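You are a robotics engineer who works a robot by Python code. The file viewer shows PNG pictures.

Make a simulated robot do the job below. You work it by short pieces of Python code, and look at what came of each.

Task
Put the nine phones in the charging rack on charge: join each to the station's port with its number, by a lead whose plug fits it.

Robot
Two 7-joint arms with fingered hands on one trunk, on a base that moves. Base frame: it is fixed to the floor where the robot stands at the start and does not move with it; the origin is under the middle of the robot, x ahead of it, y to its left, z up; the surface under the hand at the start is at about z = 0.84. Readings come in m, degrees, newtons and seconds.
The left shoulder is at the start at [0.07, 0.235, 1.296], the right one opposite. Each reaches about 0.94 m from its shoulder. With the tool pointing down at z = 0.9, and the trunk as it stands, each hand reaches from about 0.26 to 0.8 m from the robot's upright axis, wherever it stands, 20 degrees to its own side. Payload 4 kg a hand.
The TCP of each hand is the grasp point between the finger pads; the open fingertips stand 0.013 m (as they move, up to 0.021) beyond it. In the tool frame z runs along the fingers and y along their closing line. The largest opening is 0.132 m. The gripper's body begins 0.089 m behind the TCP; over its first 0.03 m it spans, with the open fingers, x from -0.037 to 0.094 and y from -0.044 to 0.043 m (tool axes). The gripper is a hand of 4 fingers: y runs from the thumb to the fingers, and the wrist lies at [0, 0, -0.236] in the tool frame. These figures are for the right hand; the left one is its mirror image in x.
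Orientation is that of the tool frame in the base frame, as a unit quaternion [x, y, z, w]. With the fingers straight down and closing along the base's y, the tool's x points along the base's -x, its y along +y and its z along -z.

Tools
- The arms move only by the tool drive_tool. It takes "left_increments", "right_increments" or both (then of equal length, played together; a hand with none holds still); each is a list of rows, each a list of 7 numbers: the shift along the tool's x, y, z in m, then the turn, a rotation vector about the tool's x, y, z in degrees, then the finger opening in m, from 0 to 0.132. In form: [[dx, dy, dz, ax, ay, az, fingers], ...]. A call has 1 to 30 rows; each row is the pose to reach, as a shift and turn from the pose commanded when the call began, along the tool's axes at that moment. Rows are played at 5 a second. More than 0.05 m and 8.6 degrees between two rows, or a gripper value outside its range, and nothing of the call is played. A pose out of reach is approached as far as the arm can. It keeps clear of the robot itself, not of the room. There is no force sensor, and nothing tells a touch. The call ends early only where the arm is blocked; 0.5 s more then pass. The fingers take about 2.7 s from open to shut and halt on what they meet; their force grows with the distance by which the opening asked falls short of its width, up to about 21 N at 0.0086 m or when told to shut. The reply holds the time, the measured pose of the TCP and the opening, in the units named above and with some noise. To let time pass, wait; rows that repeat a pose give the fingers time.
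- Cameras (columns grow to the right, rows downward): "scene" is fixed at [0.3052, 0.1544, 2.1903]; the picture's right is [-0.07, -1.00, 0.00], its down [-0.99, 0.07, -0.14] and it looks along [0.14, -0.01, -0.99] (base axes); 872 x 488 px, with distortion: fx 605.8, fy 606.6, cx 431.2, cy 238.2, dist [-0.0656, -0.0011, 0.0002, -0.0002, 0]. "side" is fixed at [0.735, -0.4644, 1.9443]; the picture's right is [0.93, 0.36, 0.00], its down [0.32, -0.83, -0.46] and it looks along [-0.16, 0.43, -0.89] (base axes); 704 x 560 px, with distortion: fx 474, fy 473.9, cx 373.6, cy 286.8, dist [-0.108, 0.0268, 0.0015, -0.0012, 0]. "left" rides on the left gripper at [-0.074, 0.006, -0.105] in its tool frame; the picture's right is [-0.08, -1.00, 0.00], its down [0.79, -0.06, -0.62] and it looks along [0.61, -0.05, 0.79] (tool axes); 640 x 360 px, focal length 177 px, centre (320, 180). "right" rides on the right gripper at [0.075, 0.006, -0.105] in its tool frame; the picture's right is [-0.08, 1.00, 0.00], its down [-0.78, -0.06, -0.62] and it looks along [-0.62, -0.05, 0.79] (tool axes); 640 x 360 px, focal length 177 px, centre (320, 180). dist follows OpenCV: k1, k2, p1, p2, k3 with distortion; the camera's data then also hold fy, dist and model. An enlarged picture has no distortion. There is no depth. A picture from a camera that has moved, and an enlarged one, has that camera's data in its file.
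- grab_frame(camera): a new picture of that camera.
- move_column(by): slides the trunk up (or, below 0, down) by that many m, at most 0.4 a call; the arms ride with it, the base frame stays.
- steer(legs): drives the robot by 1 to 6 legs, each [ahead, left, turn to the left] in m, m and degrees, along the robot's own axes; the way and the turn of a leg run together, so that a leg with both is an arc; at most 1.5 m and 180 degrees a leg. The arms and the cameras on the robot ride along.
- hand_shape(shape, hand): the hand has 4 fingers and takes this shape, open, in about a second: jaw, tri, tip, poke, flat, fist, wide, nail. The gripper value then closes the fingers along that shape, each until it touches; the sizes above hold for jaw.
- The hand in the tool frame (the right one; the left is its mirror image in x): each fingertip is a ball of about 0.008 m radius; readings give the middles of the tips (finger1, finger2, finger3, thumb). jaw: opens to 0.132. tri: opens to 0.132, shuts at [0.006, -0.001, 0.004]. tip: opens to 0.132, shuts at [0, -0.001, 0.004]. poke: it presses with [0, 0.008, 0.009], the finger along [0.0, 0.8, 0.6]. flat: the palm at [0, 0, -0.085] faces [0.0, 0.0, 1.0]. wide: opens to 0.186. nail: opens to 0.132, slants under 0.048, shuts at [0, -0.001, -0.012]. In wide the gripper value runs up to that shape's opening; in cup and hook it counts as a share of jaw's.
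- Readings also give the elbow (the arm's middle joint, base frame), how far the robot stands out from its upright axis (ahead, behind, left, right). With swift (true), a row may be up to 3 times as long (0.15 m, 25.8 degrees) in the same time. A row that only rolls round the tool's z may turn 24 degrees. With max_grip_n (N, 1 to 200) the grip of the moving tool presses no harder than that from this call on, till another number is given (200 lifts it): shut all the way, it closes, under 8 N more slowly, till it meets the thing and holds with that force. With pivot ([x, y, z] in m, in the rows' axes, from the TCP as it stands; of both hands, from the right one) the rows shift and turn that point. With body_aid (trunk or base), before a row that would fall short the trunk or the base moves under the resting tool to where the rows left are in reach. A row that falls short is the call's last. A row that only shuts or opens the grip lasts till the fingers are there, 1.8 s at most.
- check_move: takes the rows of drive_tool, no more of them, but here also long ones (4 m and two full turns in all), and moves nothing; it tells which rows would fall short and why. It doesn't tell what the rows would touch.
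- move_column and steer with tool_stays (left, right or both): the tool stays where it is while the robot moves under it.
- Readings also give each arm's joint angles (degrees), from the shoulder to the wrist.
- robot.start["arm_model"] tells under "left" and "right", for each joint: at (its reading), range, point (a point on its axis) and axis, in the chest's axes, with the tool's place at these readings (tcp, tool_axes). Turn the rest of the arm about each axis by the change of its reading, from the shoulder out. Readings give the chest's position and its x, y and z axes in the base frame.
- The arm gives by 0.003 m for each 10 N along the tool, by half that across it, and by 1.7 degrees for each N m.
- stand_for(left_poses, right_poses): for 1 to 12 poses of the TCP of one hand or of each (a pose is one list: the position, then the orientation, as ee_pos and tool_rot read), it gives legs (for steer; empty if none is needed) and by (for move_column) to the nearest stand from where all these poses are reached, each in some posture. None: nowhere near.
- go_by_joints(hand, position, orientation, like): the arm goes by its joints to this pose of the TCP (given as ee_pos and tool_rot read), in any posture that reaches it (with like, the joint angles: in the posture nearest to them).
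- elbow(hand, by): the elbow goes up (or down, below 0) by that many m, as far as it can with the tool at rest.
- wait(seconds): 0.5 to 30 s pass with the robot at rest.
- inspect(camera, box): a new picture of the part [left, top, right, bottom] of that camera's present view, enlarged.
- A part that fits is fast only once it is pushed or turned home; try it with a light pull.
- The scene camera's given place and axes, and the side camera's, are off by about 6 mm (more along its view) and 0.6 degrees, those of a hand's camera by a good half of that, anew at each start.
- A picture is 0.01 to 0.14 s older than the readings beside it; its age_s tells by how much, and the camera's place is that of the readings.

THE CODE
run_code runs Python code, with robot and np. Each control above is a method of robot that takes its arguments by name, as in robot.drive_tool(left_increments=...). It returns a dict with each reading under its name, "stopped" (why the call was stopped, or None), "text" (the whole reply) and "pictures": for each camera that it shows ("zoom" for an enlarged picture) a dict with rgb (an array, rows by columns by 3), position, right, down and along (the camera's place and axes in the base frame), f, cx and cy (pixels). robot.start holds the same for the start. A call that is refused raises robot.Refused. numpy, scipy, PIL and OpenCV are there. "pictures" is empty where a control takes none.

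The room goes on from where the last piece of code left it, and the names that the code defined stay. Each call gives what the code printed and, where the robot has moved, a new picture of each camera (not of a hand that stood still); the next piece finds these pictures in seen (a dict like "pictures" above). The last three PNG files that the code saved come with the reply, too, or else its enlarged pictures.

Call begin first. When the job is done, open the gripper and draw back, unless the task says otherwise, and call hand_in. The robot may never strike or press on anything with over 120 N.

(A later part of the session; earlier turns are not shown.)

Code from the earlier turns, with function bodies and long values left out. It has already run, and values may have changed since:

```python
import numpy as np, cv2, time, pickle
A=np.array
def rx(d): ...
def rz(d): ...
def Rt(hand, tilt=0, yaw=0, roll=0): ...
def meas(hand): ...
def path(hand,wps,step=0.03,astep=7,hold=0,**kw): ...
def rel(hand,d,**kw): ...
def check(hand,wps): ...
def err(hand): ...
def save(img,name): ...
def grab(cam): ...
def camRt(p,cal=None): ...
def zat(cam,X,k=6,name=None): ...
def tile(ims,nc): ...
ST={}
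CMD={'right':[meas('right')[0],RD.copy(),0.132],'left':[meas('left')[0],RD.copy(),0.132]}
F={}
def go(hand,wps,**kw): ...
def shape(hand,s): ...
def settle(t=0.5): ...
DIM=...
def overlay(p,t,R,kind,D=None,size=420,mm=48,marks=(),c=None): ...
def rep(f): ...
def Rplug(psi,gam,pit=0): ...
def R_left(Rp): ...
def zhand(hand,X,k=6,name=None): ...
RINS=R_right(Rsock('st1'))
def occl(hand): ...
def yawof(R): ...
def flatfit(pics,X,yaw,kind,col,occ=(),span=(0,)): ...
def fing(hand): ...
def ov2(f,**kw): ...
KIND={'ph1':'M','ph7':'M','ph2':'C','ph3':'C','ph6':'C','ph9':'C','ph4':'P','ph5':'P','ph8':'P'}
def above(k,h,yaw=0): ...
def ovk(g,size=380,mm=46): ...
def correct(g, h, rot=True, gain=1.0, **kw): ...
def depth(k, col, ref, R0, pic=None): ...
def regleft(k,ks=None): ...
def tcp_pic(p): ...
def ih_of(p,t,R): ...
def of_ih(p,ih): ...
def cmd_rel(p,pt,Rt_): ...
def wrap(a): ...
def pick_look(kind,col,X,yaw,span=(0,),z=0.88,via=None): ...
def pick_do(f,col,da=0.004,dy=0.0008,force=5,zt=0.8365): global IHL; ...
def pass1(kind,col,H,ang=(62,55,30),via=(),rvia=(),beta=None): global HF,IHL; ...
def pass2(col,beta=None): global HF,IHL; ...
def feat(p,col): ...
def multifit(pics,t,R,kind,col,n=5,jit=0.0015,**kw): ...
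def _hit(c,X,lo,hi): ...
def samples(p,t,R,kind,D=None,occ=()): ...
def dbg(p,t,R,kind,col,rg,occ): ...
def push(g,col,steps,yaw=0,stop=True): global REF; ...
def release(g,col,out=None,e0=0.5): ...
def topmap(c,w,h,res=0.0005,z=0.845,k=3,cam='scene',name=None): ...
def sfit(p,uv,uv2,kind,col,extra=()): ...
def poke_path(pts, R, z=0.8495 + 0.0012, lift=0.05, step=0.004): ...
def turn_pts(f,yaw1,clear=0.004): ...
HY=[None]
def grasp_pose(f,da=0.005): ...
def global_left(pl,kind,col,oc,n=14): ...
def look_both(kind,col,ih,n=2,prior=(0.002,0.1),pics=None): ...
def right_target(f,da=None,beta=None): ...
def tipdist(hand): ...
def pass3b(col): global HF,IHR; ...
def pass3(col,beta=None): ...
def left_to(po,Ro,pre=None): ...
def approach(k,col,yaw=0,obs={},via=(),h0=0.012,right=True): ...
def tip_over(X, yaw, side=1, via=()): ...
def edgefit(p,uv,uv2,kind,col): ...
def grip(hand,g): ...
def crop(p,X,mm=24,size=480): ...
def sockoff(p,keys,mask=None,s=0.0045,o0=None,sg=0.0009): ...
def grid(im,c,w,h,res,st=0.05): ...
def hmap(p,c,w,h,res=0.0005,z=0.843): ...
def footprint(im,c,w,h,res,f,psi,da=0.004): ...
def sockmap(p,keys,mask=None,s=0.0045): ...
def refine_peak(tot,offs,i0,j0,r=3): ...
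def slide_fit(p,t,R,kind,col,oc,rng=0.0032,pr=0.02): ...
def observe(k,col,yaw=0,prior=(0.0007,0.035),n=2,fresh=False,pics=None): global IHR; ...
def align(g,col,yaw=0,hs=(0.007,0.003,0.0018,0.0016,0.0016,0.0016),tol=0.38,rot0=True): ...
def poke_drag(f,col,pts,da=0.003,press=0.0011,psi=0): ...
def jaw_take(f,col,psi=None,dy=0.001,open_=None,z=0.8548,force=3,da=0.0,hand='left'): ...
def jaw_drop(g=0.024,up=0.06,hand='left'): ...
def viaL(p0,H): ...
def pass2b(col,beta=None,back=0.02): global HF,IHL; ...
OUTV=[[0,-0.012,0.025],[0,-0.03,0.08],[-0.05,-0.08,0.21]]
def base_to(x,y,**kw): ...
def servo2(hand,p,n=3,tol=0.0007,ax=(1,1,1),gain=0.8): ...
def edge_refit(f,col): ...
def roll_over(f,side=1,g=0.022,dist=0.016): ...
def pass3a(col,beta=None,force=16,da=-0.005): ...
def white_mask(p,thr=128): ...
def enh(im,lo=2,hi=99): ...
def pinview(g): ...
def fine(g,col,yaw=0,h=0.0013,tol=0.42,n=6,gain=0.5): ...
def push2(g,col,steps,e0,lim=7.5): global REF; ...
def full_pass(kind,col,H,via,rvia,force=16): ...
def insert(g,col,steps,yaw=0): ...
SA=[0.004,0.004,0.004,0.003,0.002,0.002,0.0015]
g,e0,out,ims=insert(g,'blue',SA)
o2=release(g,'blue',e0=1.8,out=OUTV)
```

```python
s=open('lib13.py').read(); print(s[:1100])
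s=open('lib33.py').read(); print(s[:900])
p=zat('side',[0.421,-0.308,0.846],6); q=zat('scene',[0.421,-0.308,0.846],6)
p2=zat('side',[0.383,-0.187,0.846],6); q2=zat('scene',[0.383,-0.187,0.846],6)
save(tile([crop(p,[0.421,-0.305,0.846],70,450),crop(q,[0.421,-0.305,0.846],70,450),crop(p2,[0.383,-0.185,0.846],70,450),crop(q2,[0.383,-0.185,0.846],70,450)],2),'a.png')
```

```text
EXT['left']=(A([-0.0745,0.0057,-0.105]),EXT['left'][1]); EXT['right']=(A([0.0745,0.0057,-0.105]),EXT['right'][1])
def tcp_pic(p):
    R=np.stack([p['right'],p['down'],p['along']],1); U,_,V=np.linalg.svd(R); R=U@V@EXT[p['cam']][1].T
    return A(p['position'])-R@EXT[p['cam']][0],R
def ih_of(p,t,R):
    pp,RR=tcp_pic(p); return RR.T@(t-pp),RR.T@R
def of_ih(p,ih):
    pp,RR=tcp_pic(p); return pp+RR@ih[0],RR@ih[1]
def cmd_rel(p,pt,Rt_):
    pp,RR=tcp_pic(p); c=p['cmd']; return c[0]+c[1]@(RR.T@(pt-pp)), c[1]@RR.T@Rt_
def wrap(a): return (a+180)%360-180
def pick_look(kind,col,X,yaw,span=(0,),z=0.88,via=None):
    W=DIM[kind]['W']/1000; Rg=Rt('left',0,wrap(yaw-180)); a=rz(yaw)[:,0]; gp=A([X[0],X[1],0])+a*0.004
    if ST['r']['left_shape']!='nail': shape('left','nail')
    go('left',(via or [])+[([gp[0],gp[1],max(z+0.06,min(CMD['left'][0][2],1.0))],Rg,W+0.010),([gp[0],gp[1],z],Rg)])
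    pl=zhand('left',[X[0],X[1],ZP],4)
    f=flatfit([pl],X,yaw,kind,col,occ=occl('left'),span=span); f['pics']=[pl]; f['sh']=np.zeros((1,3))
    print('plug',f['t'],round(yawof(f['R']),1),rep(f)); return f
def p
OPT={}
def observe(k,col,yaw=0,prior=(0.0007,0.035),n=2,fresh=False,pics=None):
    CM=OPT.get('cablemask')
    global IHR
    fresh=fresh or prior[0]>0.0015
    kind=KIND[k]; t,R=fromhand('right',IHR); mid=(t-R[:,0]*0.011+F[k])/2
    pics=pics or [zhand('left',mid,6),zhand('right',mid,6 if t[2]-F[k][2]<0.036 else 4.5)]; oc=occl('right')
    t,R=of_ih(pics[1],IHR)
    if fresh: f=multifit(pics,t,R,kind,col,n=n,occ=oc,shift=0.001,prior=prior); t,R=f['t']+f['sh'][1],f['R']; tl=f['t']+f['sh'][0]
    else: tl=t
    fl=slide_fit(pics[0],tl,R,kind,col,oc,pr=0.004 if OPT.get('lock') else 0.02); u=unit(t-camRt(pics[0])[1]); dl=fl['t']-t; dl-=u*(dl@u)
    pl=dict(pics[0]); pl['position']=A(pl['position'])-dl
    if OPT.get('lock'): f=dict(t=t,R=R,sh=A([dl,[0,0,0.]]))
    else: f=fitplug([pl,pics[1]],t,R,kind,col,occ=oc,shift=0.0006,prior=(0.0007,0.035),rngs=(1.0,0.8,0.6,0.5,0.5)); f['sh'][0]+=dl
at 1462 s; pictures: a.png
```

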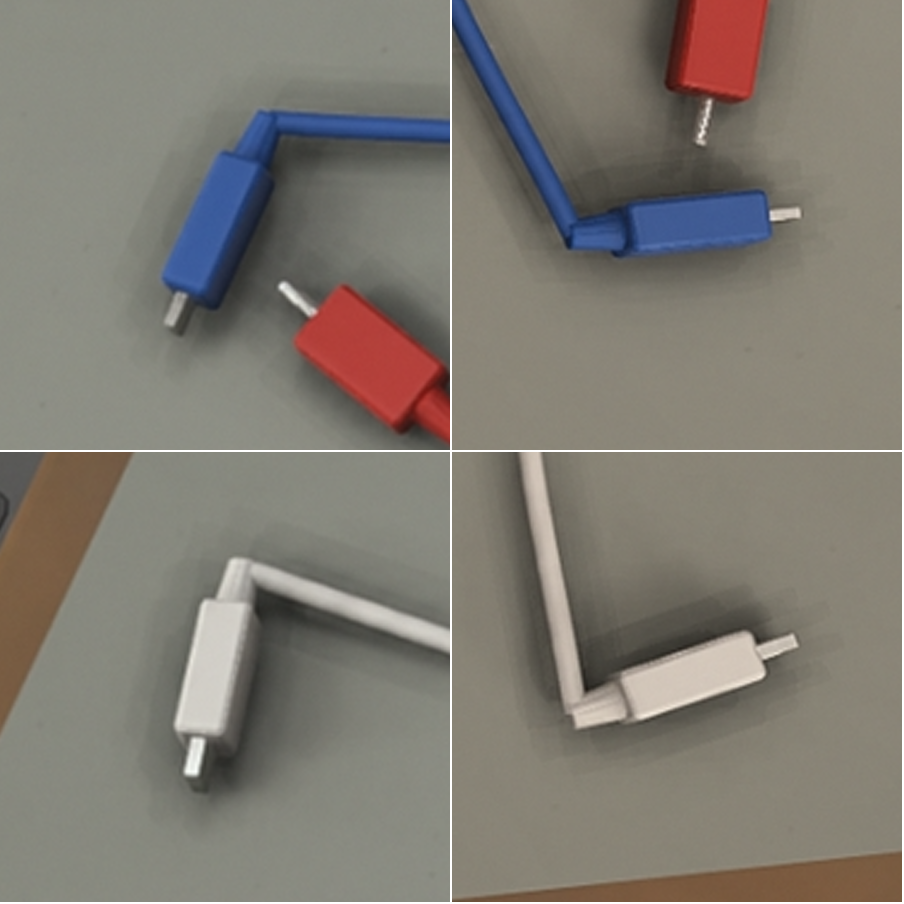

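```python
print({k:v.round(4).tolist() for k,v in F.items() if k[0]=='p'}); print(KIND)
print(ST['r']['right_fingertips'],ST['r']['left_fingertips'])
print(ST['r'].keys())
p=zat('side',[0.78,-0.08,0.98],3,name='a.png')
p=zat('scene',[0.74,-0.08,0.98],3,name='b.png')
p=grab('right'); save(p['rgb'],'c.png')
```

```text
{'ph2': [0.7881, 0.2114, 1.0258], 'ph1': [0.7908, 0.1295, 1.0138], 'ph5': [0.7931, 0.0605, 0.9818], 'ph3': [0.7954, -0.0106, 1.0258], 'ph7': [0.7981, -0.0926, 1.0138], 'ph4': [0.8003, -0.1616, 0.9817], 'ph9': [0.8027, -0.2326, 1.0257], 'ph6': [0.8054, -0.3165, 1.0256], 'ph8': [0.8078, -0.3876, 0.9815]}
{'ph1': 'M', 'ph7': 'M', 'ph2': 'C', 'ph3': 'C', 'ph6': 'C', 'ph9': 'C', 'ph4': 'P', 'ph5': 'P', 'ph8': 'P', 'st1': 'A', 'st2': 'A', 'st3': 'A', 'st4': 'A', 'st5': 'A', 'st6': 'A', 'st7': 'A', 'st8': 'A', 'st9': 'A'}
[[0.0234, 0.1026, -0.012], [0.0002, 0.0227, 0.0049], [-0.0222, 0.1032, -0.0121], [-0.0001, -0.0231, 0.0035]] [[-0.0236, 0.1032, -0.0118], [0.0005, 0.0376, -0.0025], [0.0223, 0.102, -0.0118], [0.0, -0.0404, -0.0054]]
dict_keys(['stopped', 'text', 'time', 'left_ee_pos', 'left_tool_rot', 'left_finger_gap', 'left_shape', 'left_fingertips', 'left_joint angles', 'left_elbow', 'right_ee_pos', 'right_tool_rot', 'right_finger_gap', 'right_shape', 'right_fingertips', 'right_joint angles', 'right_elbow', "left joints allow a turn about the tool's z of", 'trunk travel left (down, up)', 'robot x, y, heading', 'stands out', 'chest position', 'chest axes', 'pictures'])
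at 1462 s; pictures: a.png, b.png, c.png
```

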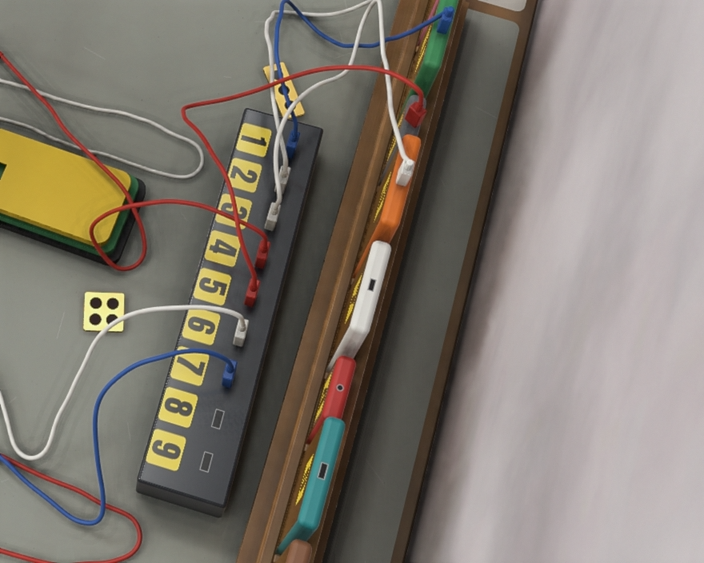

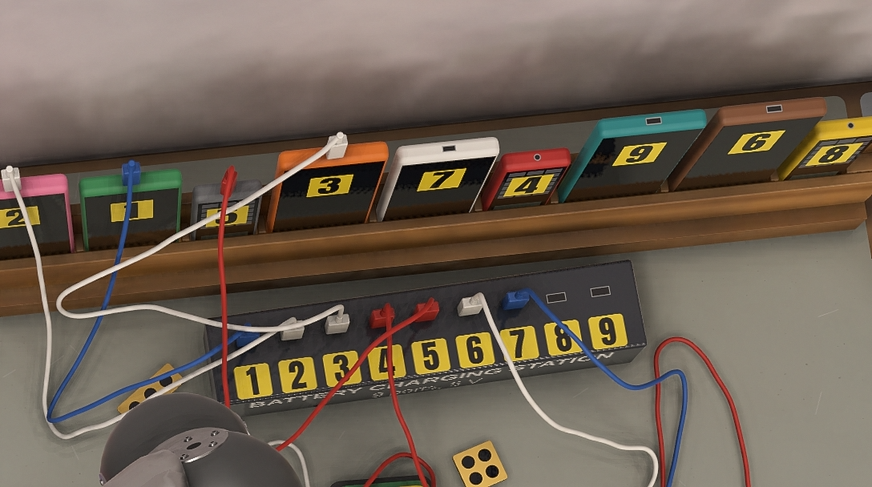

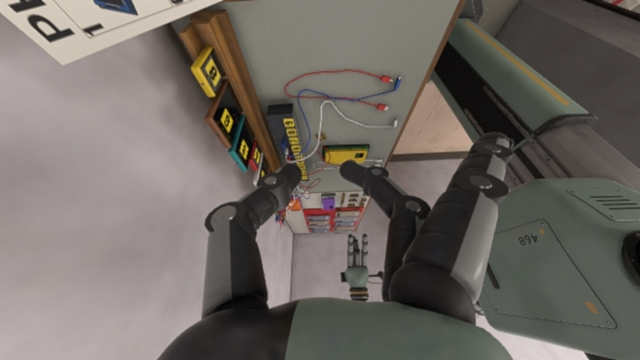

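```python
X=A([0.421,-0.308,0.847]); Rg=Rt('right',0,92)
go('right',[([0.50,-0.36,1.08],Rg),([X[0],X[1],0.96],Rg),([X[0],X[1],0.89],Rg)],step=0.02); settle()
def edge_look(hand,X,yaw,kind,col,k=4):
    h=0.841+DIM[kind]['W']/2000
    pl=zhand(hand,X,k); f=multifit([pl],[X[0],X[1],h],rz(yaw)@rx(90),kind,col,n=5,prior=(0.003,0.08),occ=occl(hand)); c=camRt(pl)[1]
    f['t0']=c+(f['t']-c)*(h-c[2])/(f['t'][2]-c[2]); f['pics']=[pl]; f['sh']=np.zeros((1,3)); print(f['t'],f['t0'],rep(f),yawof(f['R'])); return f
f=edge_look('right',X,-88,'M','blue')
save(tile([overlay(f['pics'][0],f['t'],f['R'],'M',size=450),crop(f['pics'][0],f['t'],80,450)],2),'a.png')
```

```text
[ 0.4192 -0.3064  0.8495] [ 0.4192 -0.305   0.847 ] good 80/87 rms 0.08 sd [0.03 0.69 1.53 0.57 0.22 2.42] -88.54489510901945
at 1467 s; pictures: scene, right, side, a.png
```

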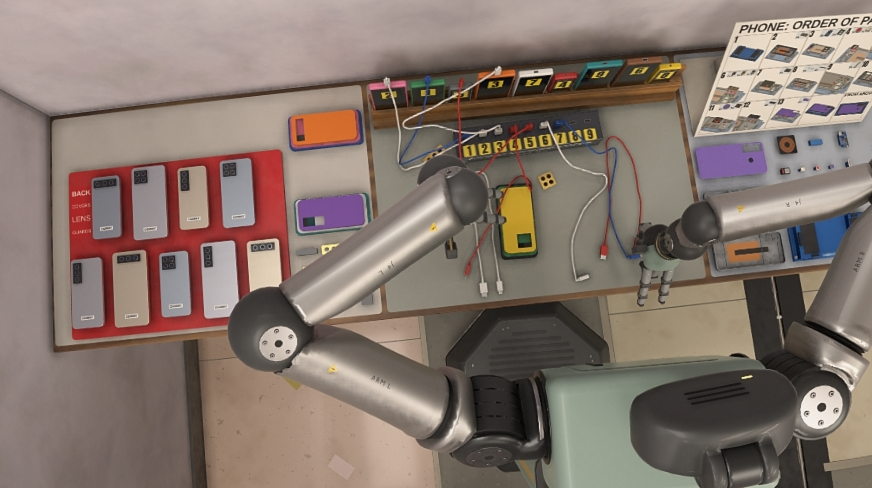

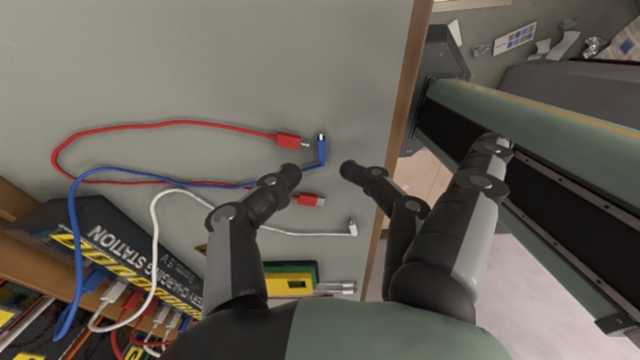

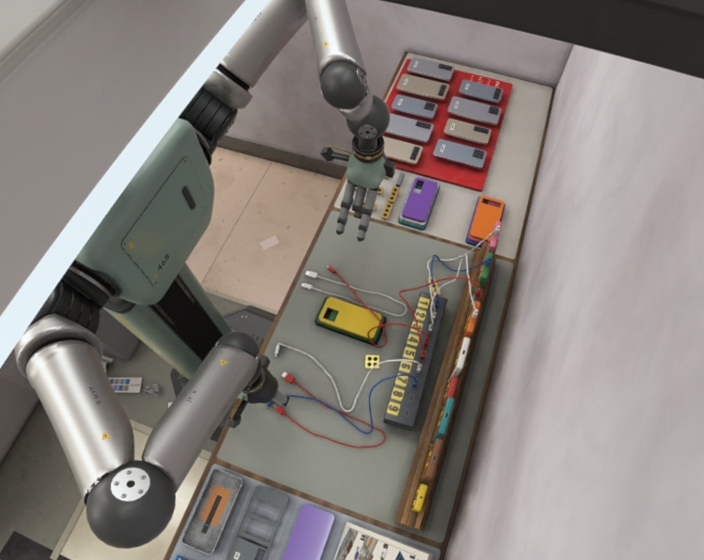

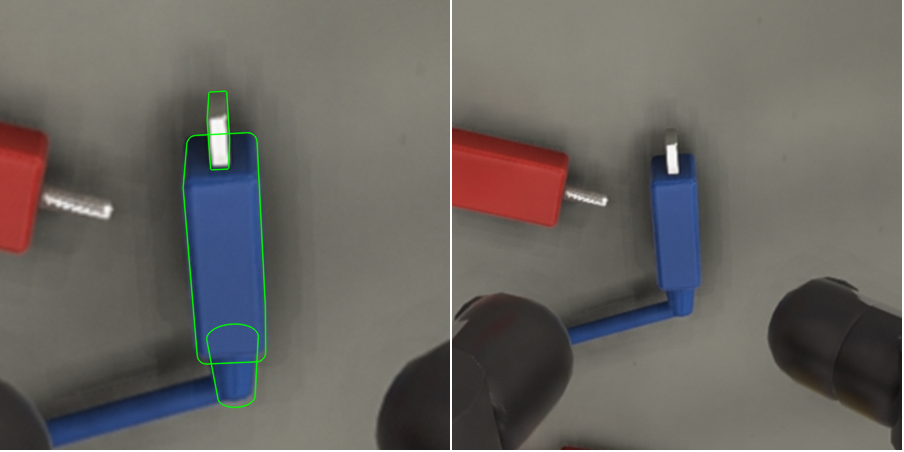

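```python
rel('right',[0,0,0.02]); shape('right','poke'); print(ST['r']['right_fingertips'])
T0=A(ST['r']['right_fingertips'])[3]
top_=0.841+0.012; y=Rg[:,1]
c=f['t0']-Rg@A([T0[0],T0[1],0])+y*0.0005; c[2]=top_+0.0114
pc,_=cmd_rel(f['pics'][0],c,Rg); print(c,pc)
go('right',[(np.r_[pc[:2],c[2]+0.02],Rg),(np.r_[pc[:2],c[2]+0.006],Rg)],step=0.012,hold=2); print(servo2('right',c+[0,0,0.005]))
ims=[crop(zhand('right',f['t0'],6),f['t0'],50,300)]
print(fing('right'))
for i in range(5):
    dz=meas('right')[0][2]-c[2]
    rel('right',[0,0,-min(0.002,max(0.001,dz+0.0003))],step=0.002); th=ST['r']['right_fingertips'][3]; print(fing('right'),err('right')[0])
    if meas('right')[0][2]<c[2]-0.0003 or th[2]<T0[2]-0.002: break
ims.append(crop(zhand('right',f['t0'],6),f['t0'],50,300))
save(tile(ims,2),'a.png')
```

```text
[[0.0226, 0.0091, -0.0291], [-0.0003, 0.0106, -0.0284], [-0.0231, 0.0087, -0.0319], [0.0003, 0.0027, 0.0036]]
[ 0.4214 -0.3047  0.8644] [ 0.4213 -0.3048  0.864 ]
[-0.7207  0.5292 -0.4   ]
pos [0.4221, -0.3052, 0.8698] f2 [-0.0002, 0.0114, -0.0332] th [0.0001, 0.0003, 0.0032] gap 0.0
pos [0.4213, -0.305, 0.8688] f2 [-0.0002, 0.0114, -0.0332] th [0.0001, 0.0003, 0.0032] gap 0.0 [-0.2  3.2  2.6]
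pos [0.4212, -0.3058, 0.8653] f2 [-0.0002, 0.0114, -0.0332] th [-0.0002, 0.0008, 0.0033] gap 0.0 [-0.3  2.4  1.1]
pos [0.4224, -0.3044, 0.8646] f2 [-0.0002, 0.0114, -0.0332] th [-0.0004, 0.0018, 0.0023] gap 0.0 [0.9 3.8 1.6]
pos [0.4224, -0.3043, 0.8646] f2 [-0.0002, 0.0114, -0.0332] th [-0.0004, 0.0018, 0.0023] gap 0.0 [0.9 3.9 2.6]
pos [0.4223, -0.3045, 0.8647] f2 [-0.0002, 0.0114, -0.0332] th [0.0004, 0.0008, 0.0032] gap 0.0 [0.8 3.7 3.7]
at 1476 s; pictures: scene, right, side, a.png
```

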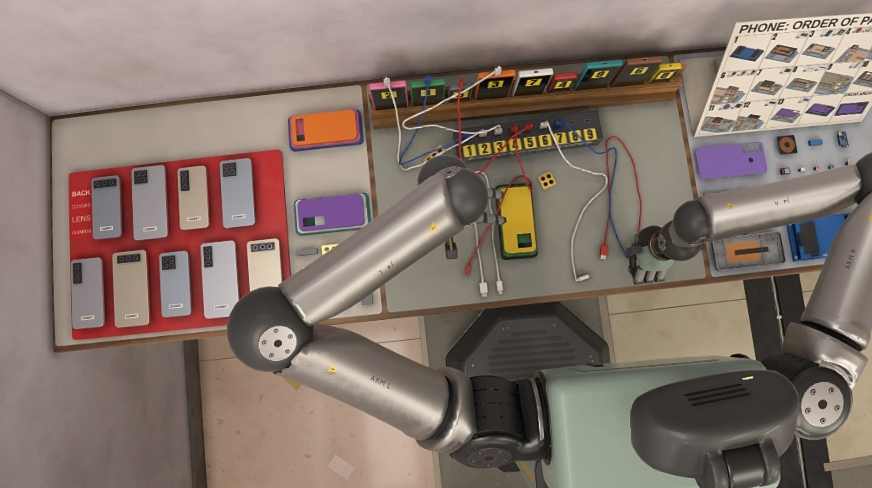

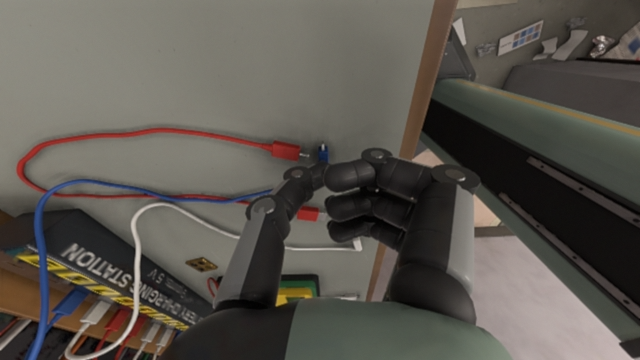

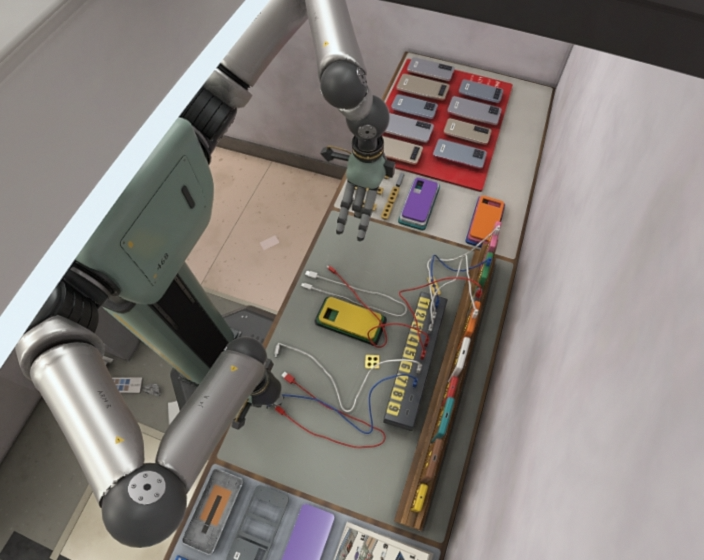

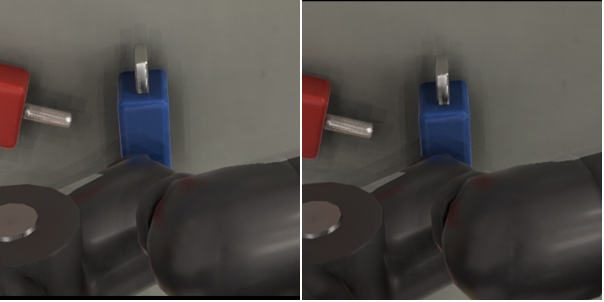

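```python
P=CMD['right'][0].copy(); ims=[]
for s,dz in[(0.004,0),(0.008,0.0005),(0.012,0.0)]:
    path('right',[(P+y*s+[0,0,dz],Rg)],step=0.002); print(fing('right'),err('right')[0]); ims.append(crop(zhand('right',f['t0'],6),f['t0']+y*0.005,50,300))
save(tile(ims,3),'a.png')
```

```text
pos [0.4205, -0.3048, 0.8668] f2 [-0.0002, 0.0114, -0.0332] th [0.0001, -0.0011, 0.0031] gap 0.0 [3.  3.5 5.8]
pos [0.4137, -0.306, 0.8656] f2 [-0.0002, 0.0114, -0.0332] th [0.0004, 0.0003, 0.0039] gap 0.0 [0.2 2.5 4.1]
pos [0.4118, -0.3044, 0.8643] f2 [-0.0002, 0.0114, -0.0332] th [0.0004, 0.0003, 0.0039] gap 0.0 [2.3 4.2 3.3]
at 1479 s; pictures: scene, right, side, a.png
```

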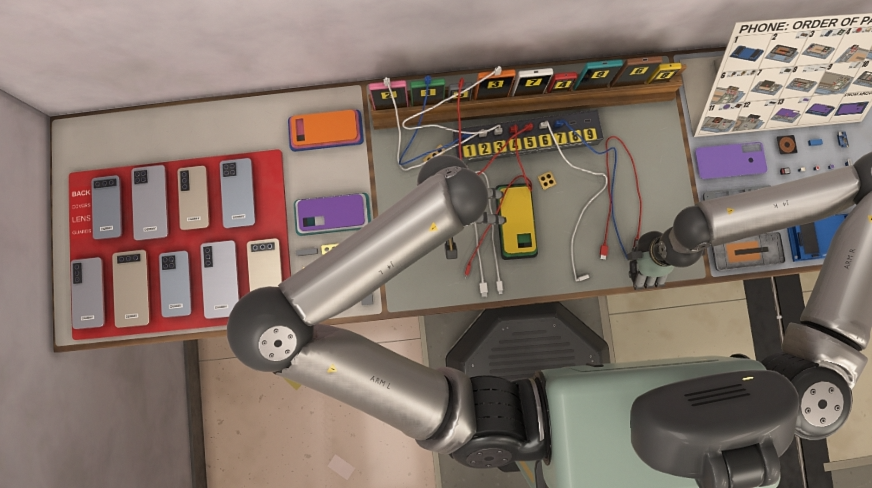

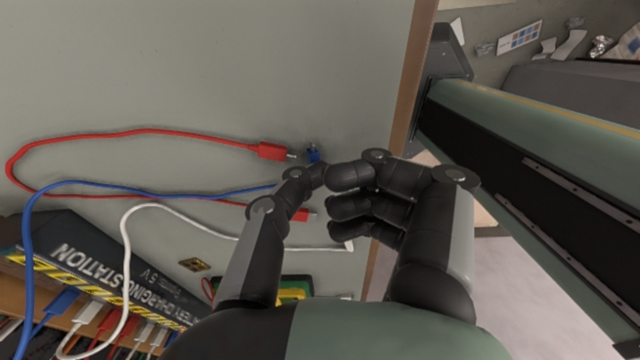

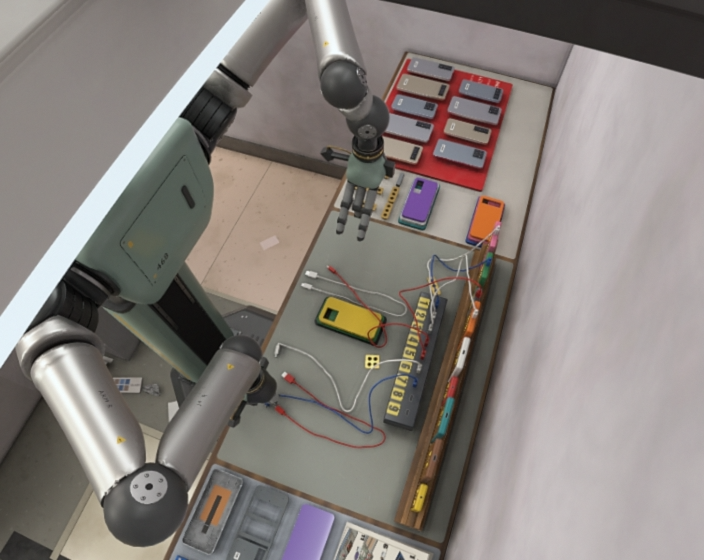

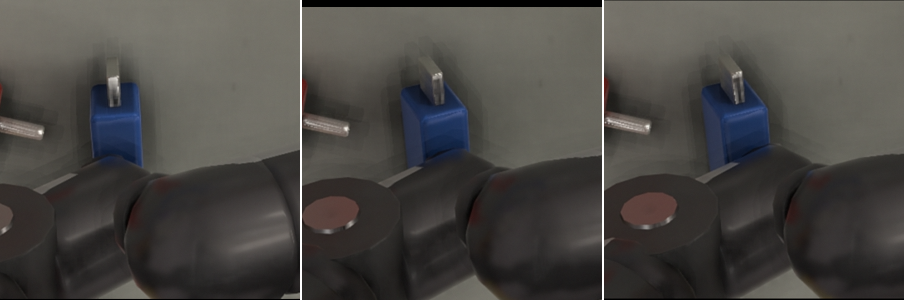

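```python
ims=[]
for s,dz in[(0.0135,-0.0015),(0.016,-0.003),(0.019,-0.005)]:
    path('right',[(P+y*s+[0,0,dz],Rg)],step=0.002); print(fing('right'),err('right')[0]); ims.append(crop(zhand('right',f['t0'],6),f['t0']+y*0.005,50,300))
save(tile(ims,3),'a.png')
```

```text
pos [0.4077, -0.3045, 0.8634] f2 [-0.0002, 0.0114, -0.0332] th [0.0004, 0.0003, 0.0039] gap 0.0 [-0.3  4.2  3.9]
pos [0.4041, -0.3053, 0.8622] f2 [-0.0002, 0.0114, -0.0332] th [0.0004, 0.0003, 0.0039] gap 0.0 [-1.4  3.5  4.2]
pos [0.4012, -0.3057, 0.8589] f2 [-0.0002, 0.0114, -0.0332] th [-0.0001, -0.0008, 0.0042] gap 0.0 [-1.3  3.2  2.9]
at 1482 s; pictures: scene, right, side, a.png
```

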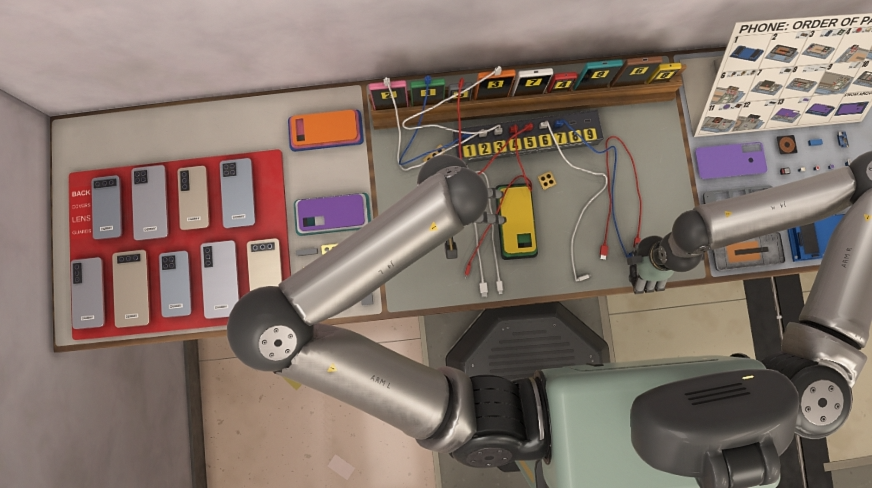

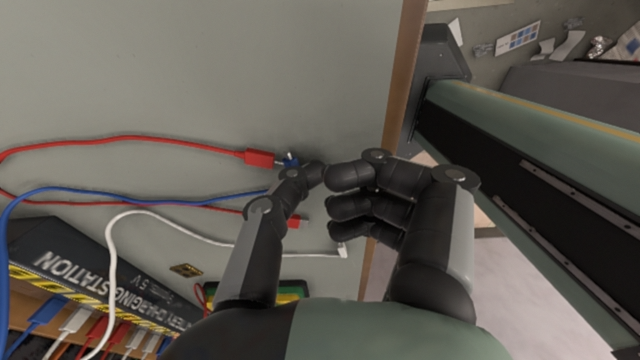

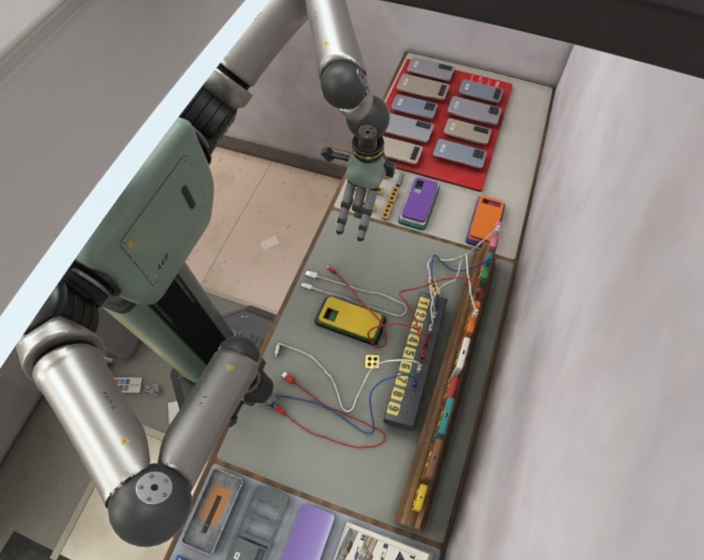

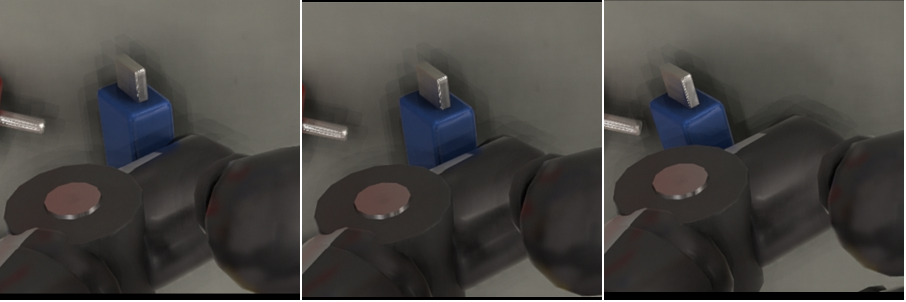

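```python
ims=[]
for s,dz in[(0.024,-0.005),(0.032,-0.003),(0.036,0.02)]:
    path('right',[(P+y*s+[0,0,dz],Rg)],step=0.004); print(fing('right'),err('right')[0]); ims.append(crop(zhand('right',f['t0'],6),f['t0'],50,300))
ims.append(crop(zat('side',f['t0'],6),f['t0'],70,300))
save(tile(ims,4),'a.png')
```

```text
pos [0.3974, -0.3047, 0.8566] f2 [-0.0002, 0.0114, -0.0332] th [0.0004, 0.0, 0.0032] gap 0.0 [-0.1  4.3  0.6]
pos [0.3897, -0.307, 0.8594] f2 [-0.0002, 0.0114, -0.0332] th [0.0004, 0.0, 0.0032] gap 0.0 [0.2 2.3 1.4]
pos [0.3862, -0.306, 0.8813] f2 [-0.0002, 0.0114, -0.0332] th [0.0004, 0.0, 0.0032] gap 0.0 [0.7 3.5 0.3]
at 1486 s; pictures: scene, right, side, a.png
```

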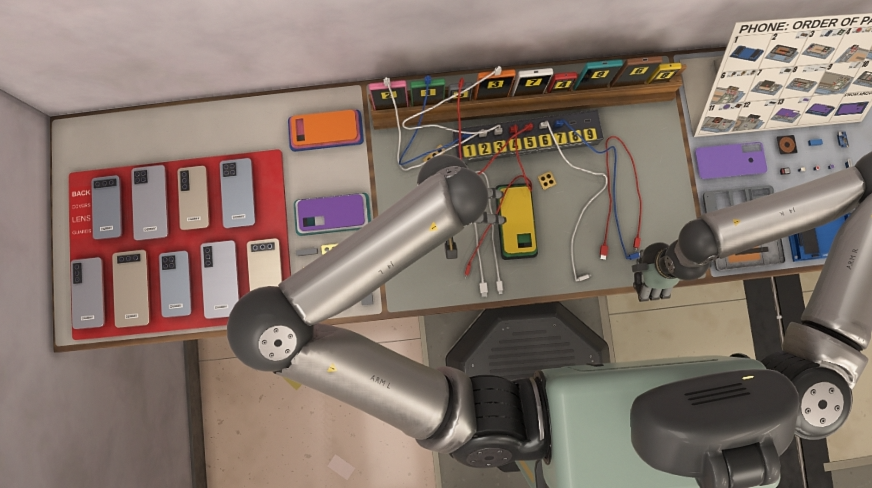

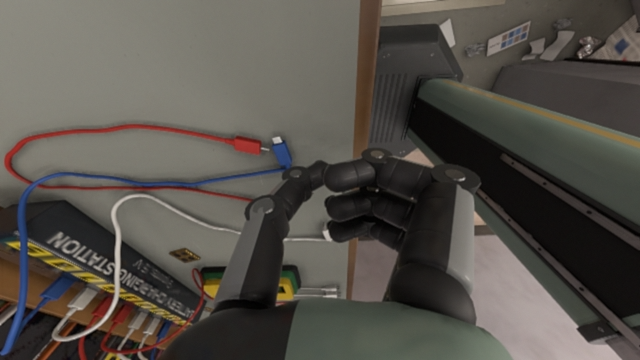

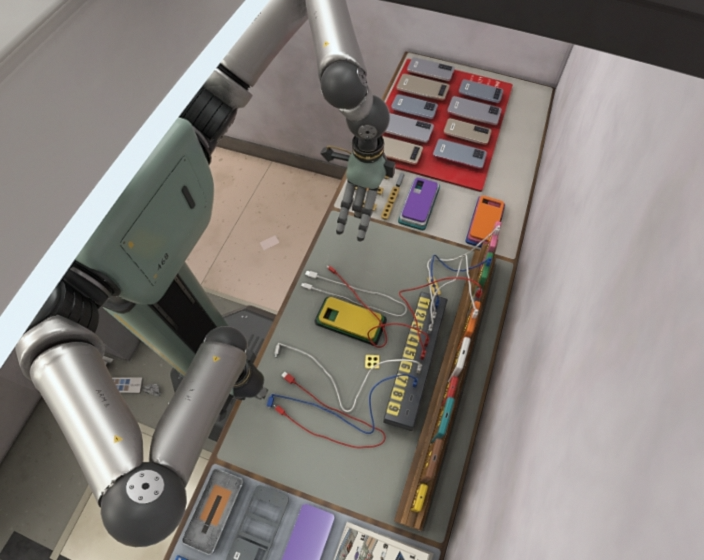

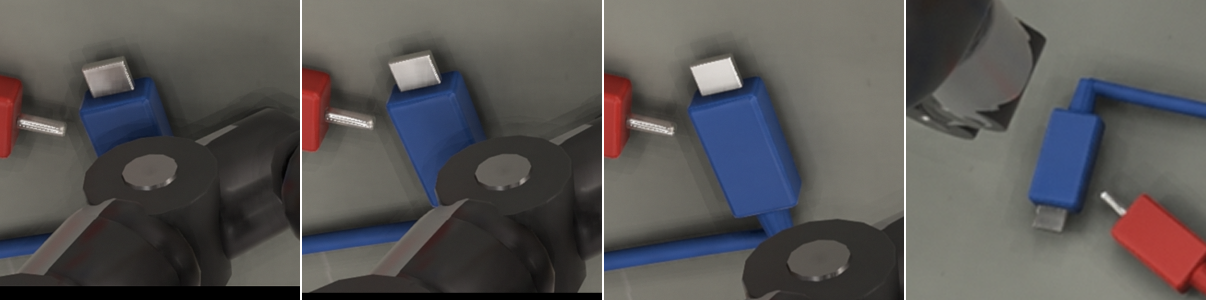

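```python
go('right',[([0.418,-0.305,0.93],Rt('right',0,100))],step=0.02); shape('right','jaw'); grip('right',0.022)
pl=zhand('right',[0.418,-0.305,0.845],4); f=flatfit([pl],[0.418,-0.305],-75,'M','blue',occ=occl('right'),span=(-8,0,8)); f['pics']=[pl]; print(f['t'],yawof(f['R']),rep(f))
ims=[overlay(pl,f['t'],f['R'],'M',size=400,mm=70)]
f2=jaw_take(f,'blue',hand='right',dy=0.0015,open_=0.021,da=-0.002)
ims.append(crop(zhand('right',f2['t'],4),f2['t'],70,400)); save(tile(ims,2),'a.png')
```

```text
[ 0.4214 -0.3046  0.8442] -79.1802707209221 good 86/97 rms 0.07 sd [0.03 0.11 0.28 0.17 0.17 0.2 ]
[ 0.4206 -0.3039  0.8441] -79.11647356857102 good 83/93 rms 0.07 sd [0.03 0.12 0.26 0.17 0.17 0.18]
pos [0.4177, -0.3007, 0.8564] f2 [-0.0004, 0.0188, 0.0047] th [0.0003, -0.0209, 0.0031] gap 0.0221 [1.  3.4 1.6]
[[0.0228, 0.0061, 0.0043], [0.0004, 0.0114, 0.005], [-0.023, 0.0068, 0.004], [-0.0006, -0.0118, 0.0031]]
at 1495 s; pictures: scene, right, side, a.png
```

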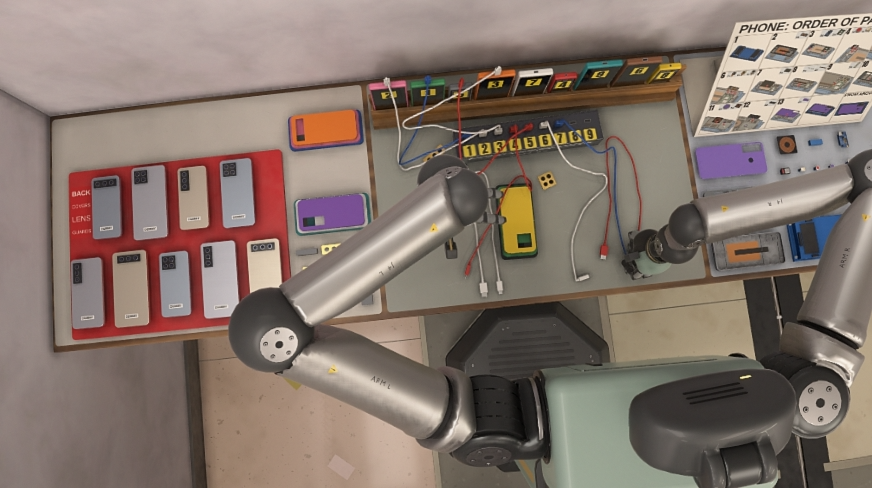

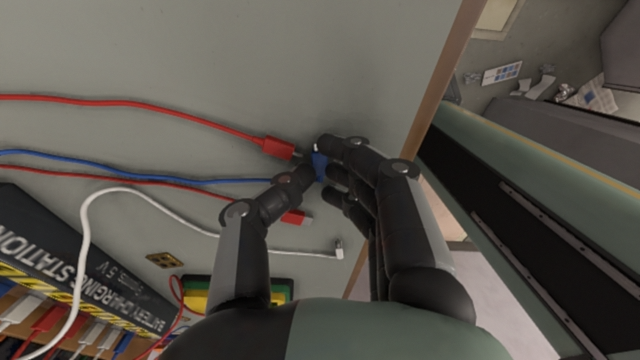

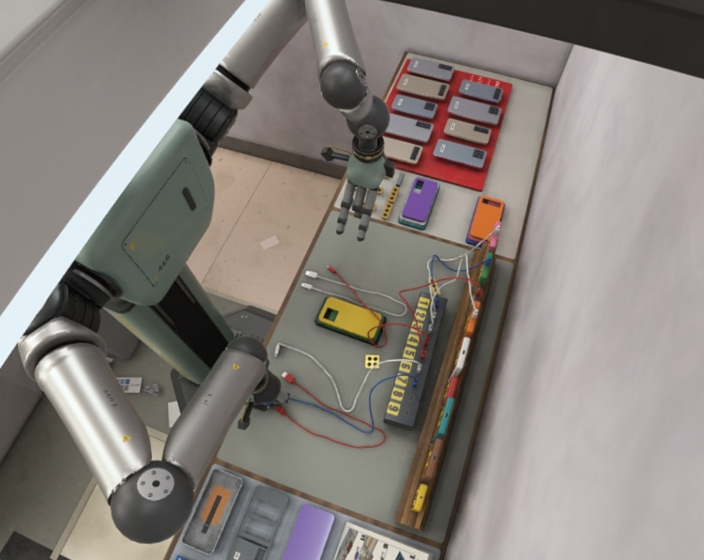

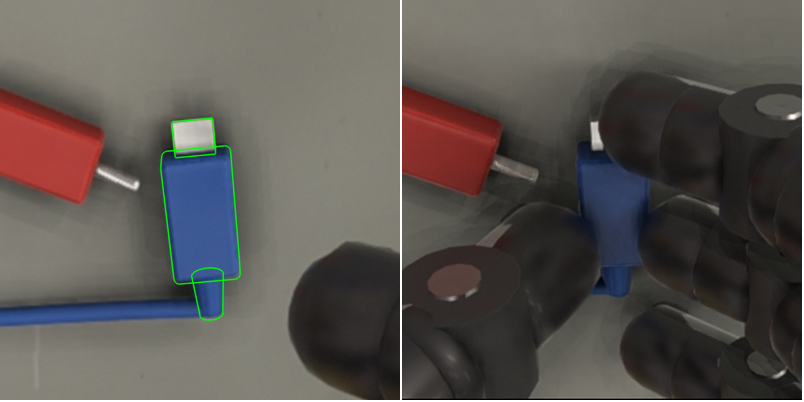

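```python
p0=CMD['right'][0].copy(); psi0=wrap(yawof(f2['R'])-180); print(p0,psi0)
off=p0[:2]-(f2['t']-f2['R'][:,0]*0.002)[:2]
wps=[]
for s in np.linspace(0,1,8)[1:]:
    psi=psi0+(0-psi0)*s; B=A([0.417,-0.2855])+(A([0.408,-0.287])-A([0.417,-0.2855]))*min(1,s*2)
    c_=B+0.017*A([np.cos(np.radians(psi+180)),np.sin(np.radians(psi+180))])+off*(1-s)
    wps.append((np.r_[c_,0.8543],Rt('right',0,psi)))
go('right',wps,step=0.006,astep=6); print(fing('right'))
X=meas('right')[0].copy(); X[2]=0.845
ims=[crop(zhand('right',X,4),X,70,400)]
jaw_drop(0.024,0.04,hand='right'); ims.append(crop(zhand('right',X,3),X,110,400)); save(tile(ims,2),'a.png')
```

```text
[ 0.4167 -0.3041  0.8548] 100.883526431429
pos [0.3908, -0.2847, 0.8549] f2 [0.0004, 0.0114, 0.005] th [-0.0006, -0.0118, 0.0031] gap 0.0048
at 1503 s; pictures: scene, right, side, a.png
```

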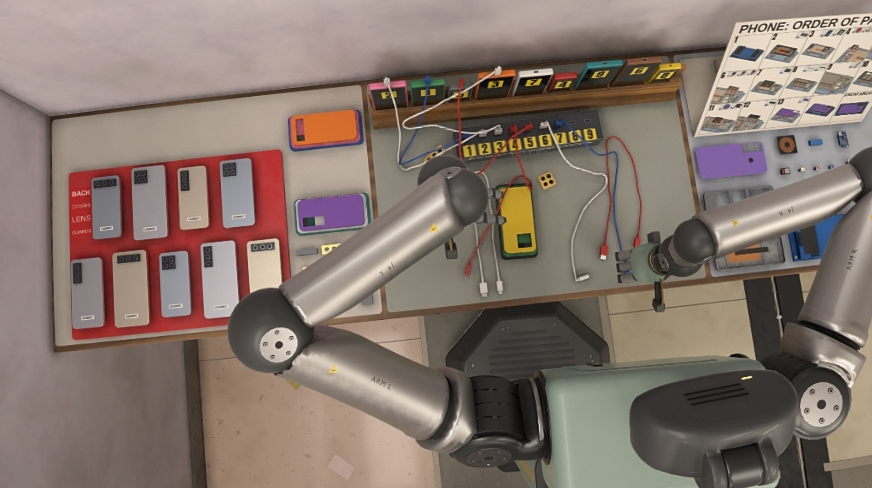

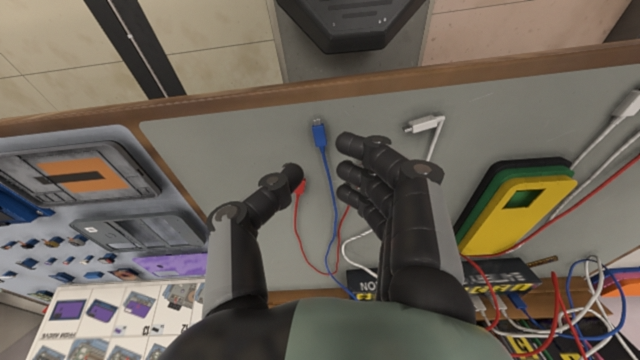

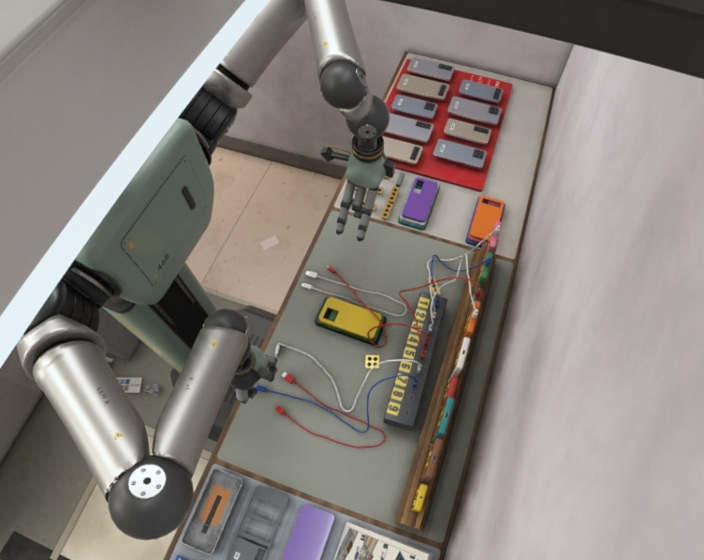

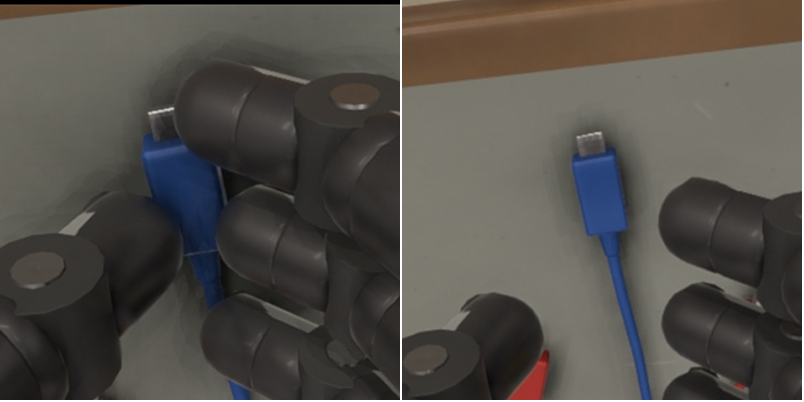

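```python
go('right',[([0.42,-0.32,1.0],Rt('right',0,20)),([0.50,-0.40,1.16],RINS)]); shape('right','tip'); grip('right',0.024)
base_to(0.07,-0.265)
grip('left',0.022); HY[0]=None
f=pick_look('M','blue',[0.388,-0.287],185,span=(-6,0,6),via=[([0.44,-0.20,1.05],Rt('left',0,0))])
im=hmap(grab('left'),(0.40,-0.30),0.26,0.16,0.0004); footprint(im,(0.40,-0.30),0.26,0.16,0.0004,f,wrap(yawof(f['R'])-180))
save(tile([overlay(f['pics'][0],f['t'],f['R'],'M',size=400),im],2),'a.png')
```

```text
base [ 0.0716 -0.2632  0.5   ] 0
plug [ 0.3885 -0.286   0.844 ] -173.9 good 89/93 rms 0.10 sd [0.13 0.05 0.26 0.17 0.17 0.18]
at 1519 s; pictures: scene, right, left, side, a.png
```

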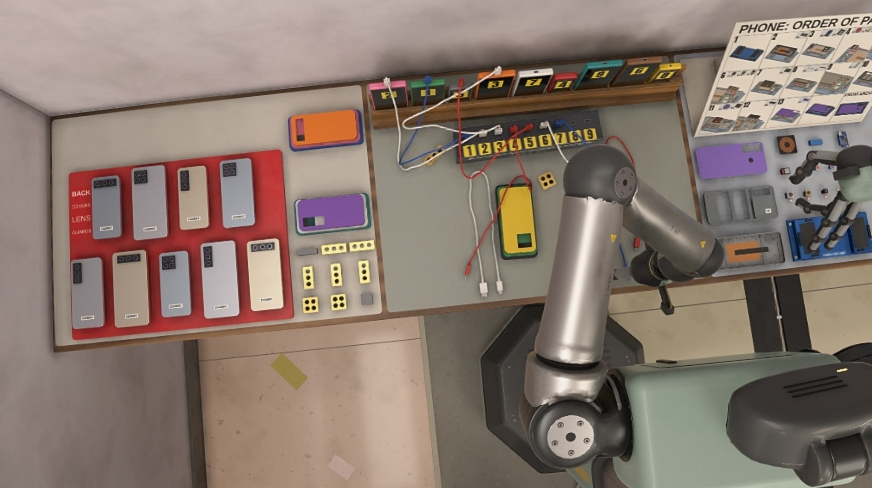

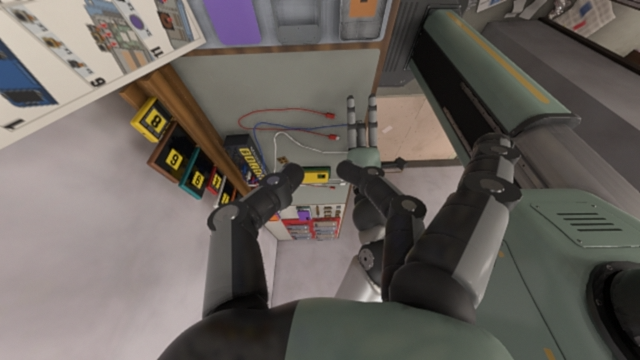

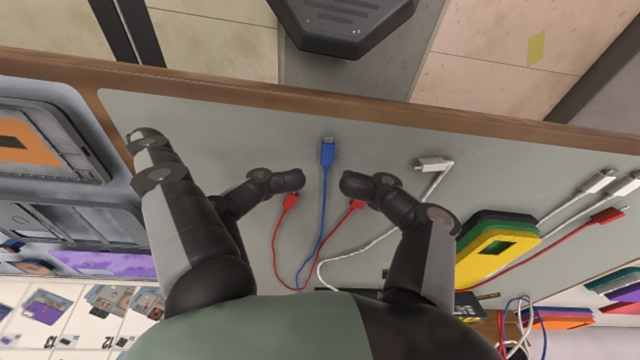

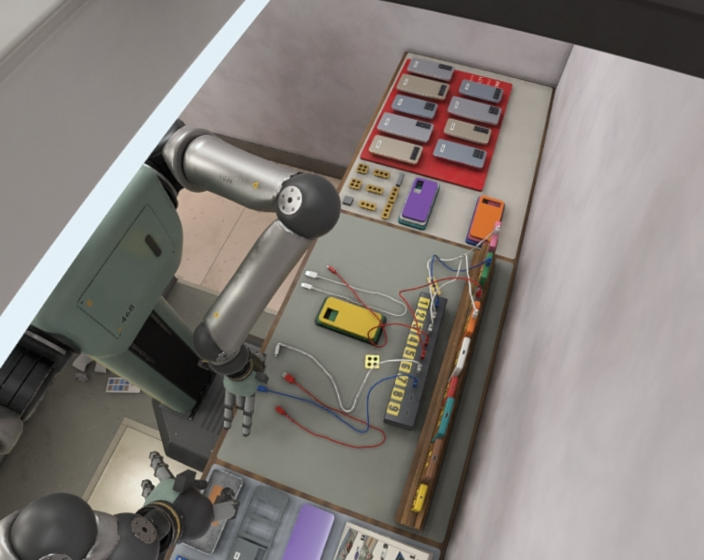

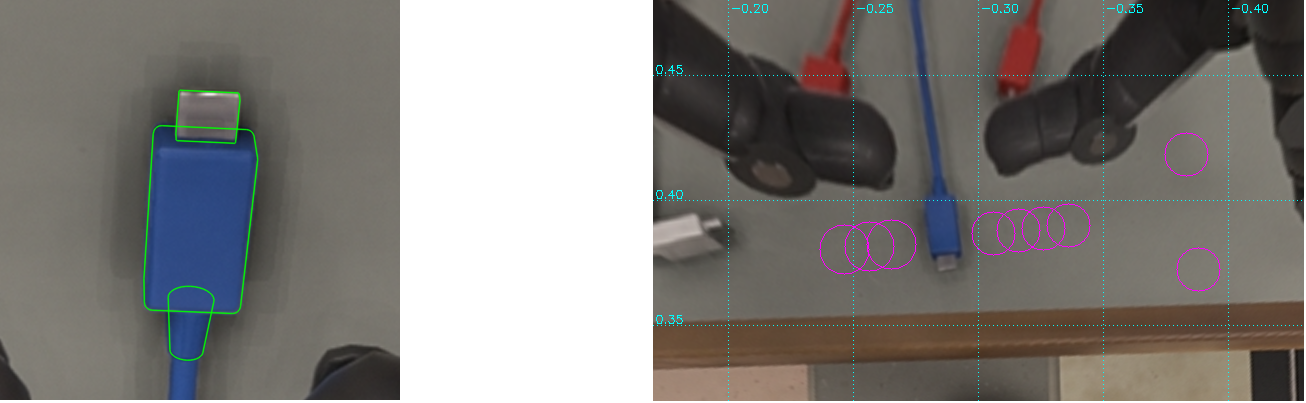

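```python
print(ST['r']['left_joint angles'],ST['r']['left_elbow'])
H=A([0.59,-0.185,1.13]); via=viaL(CMD['left'][0],H)
print(check('left',via+[(H,R_left(Rplug(62,55,30)))]))
ims=pick_do(f,'blue',zt=0.836); save(tile(ims,2),'a.png')
```

```text
[107.0, -7.4, -120.6, 121.1, -54.5, -1.4, 127.9] [0.4674, -0.0996, 1.3663]
every row is in reach
left fingertips at the last pose, as now bent (base frame): [[0.521, -0.174, 1.053], [0.569, -0.185, 1.123], [0.501, -0.209, 1.075], [0.597, -0.181, 1.152]]
fine [-2.064  -1.0756] good 87/91 rms 0.08 sd [0.14 0.04 0.24 0.17 0.17 0.21] zerr -1.3
pos [0.3849, -0.2864, 0.8369] f2 [0.0002, 0.0192, -0.0108] th [-0.0001, -0.0206, -0.0127] gap 0.0226
pos [0.3838, -0.2855, 0.8514] f2 [0.0001, 0.0105, -0.0112] th [0.0, -0.015, -0.0132] gap 0.008
in hand [ 3.9068 -1.9068 -6.0539] [3.  0.6 0. ] good 54/62 rms 0.07 sd [0.57 0.13 0.76 1.11 0.96 0.28]
at 1526 s; pictures: scene, left, side, a.png
```

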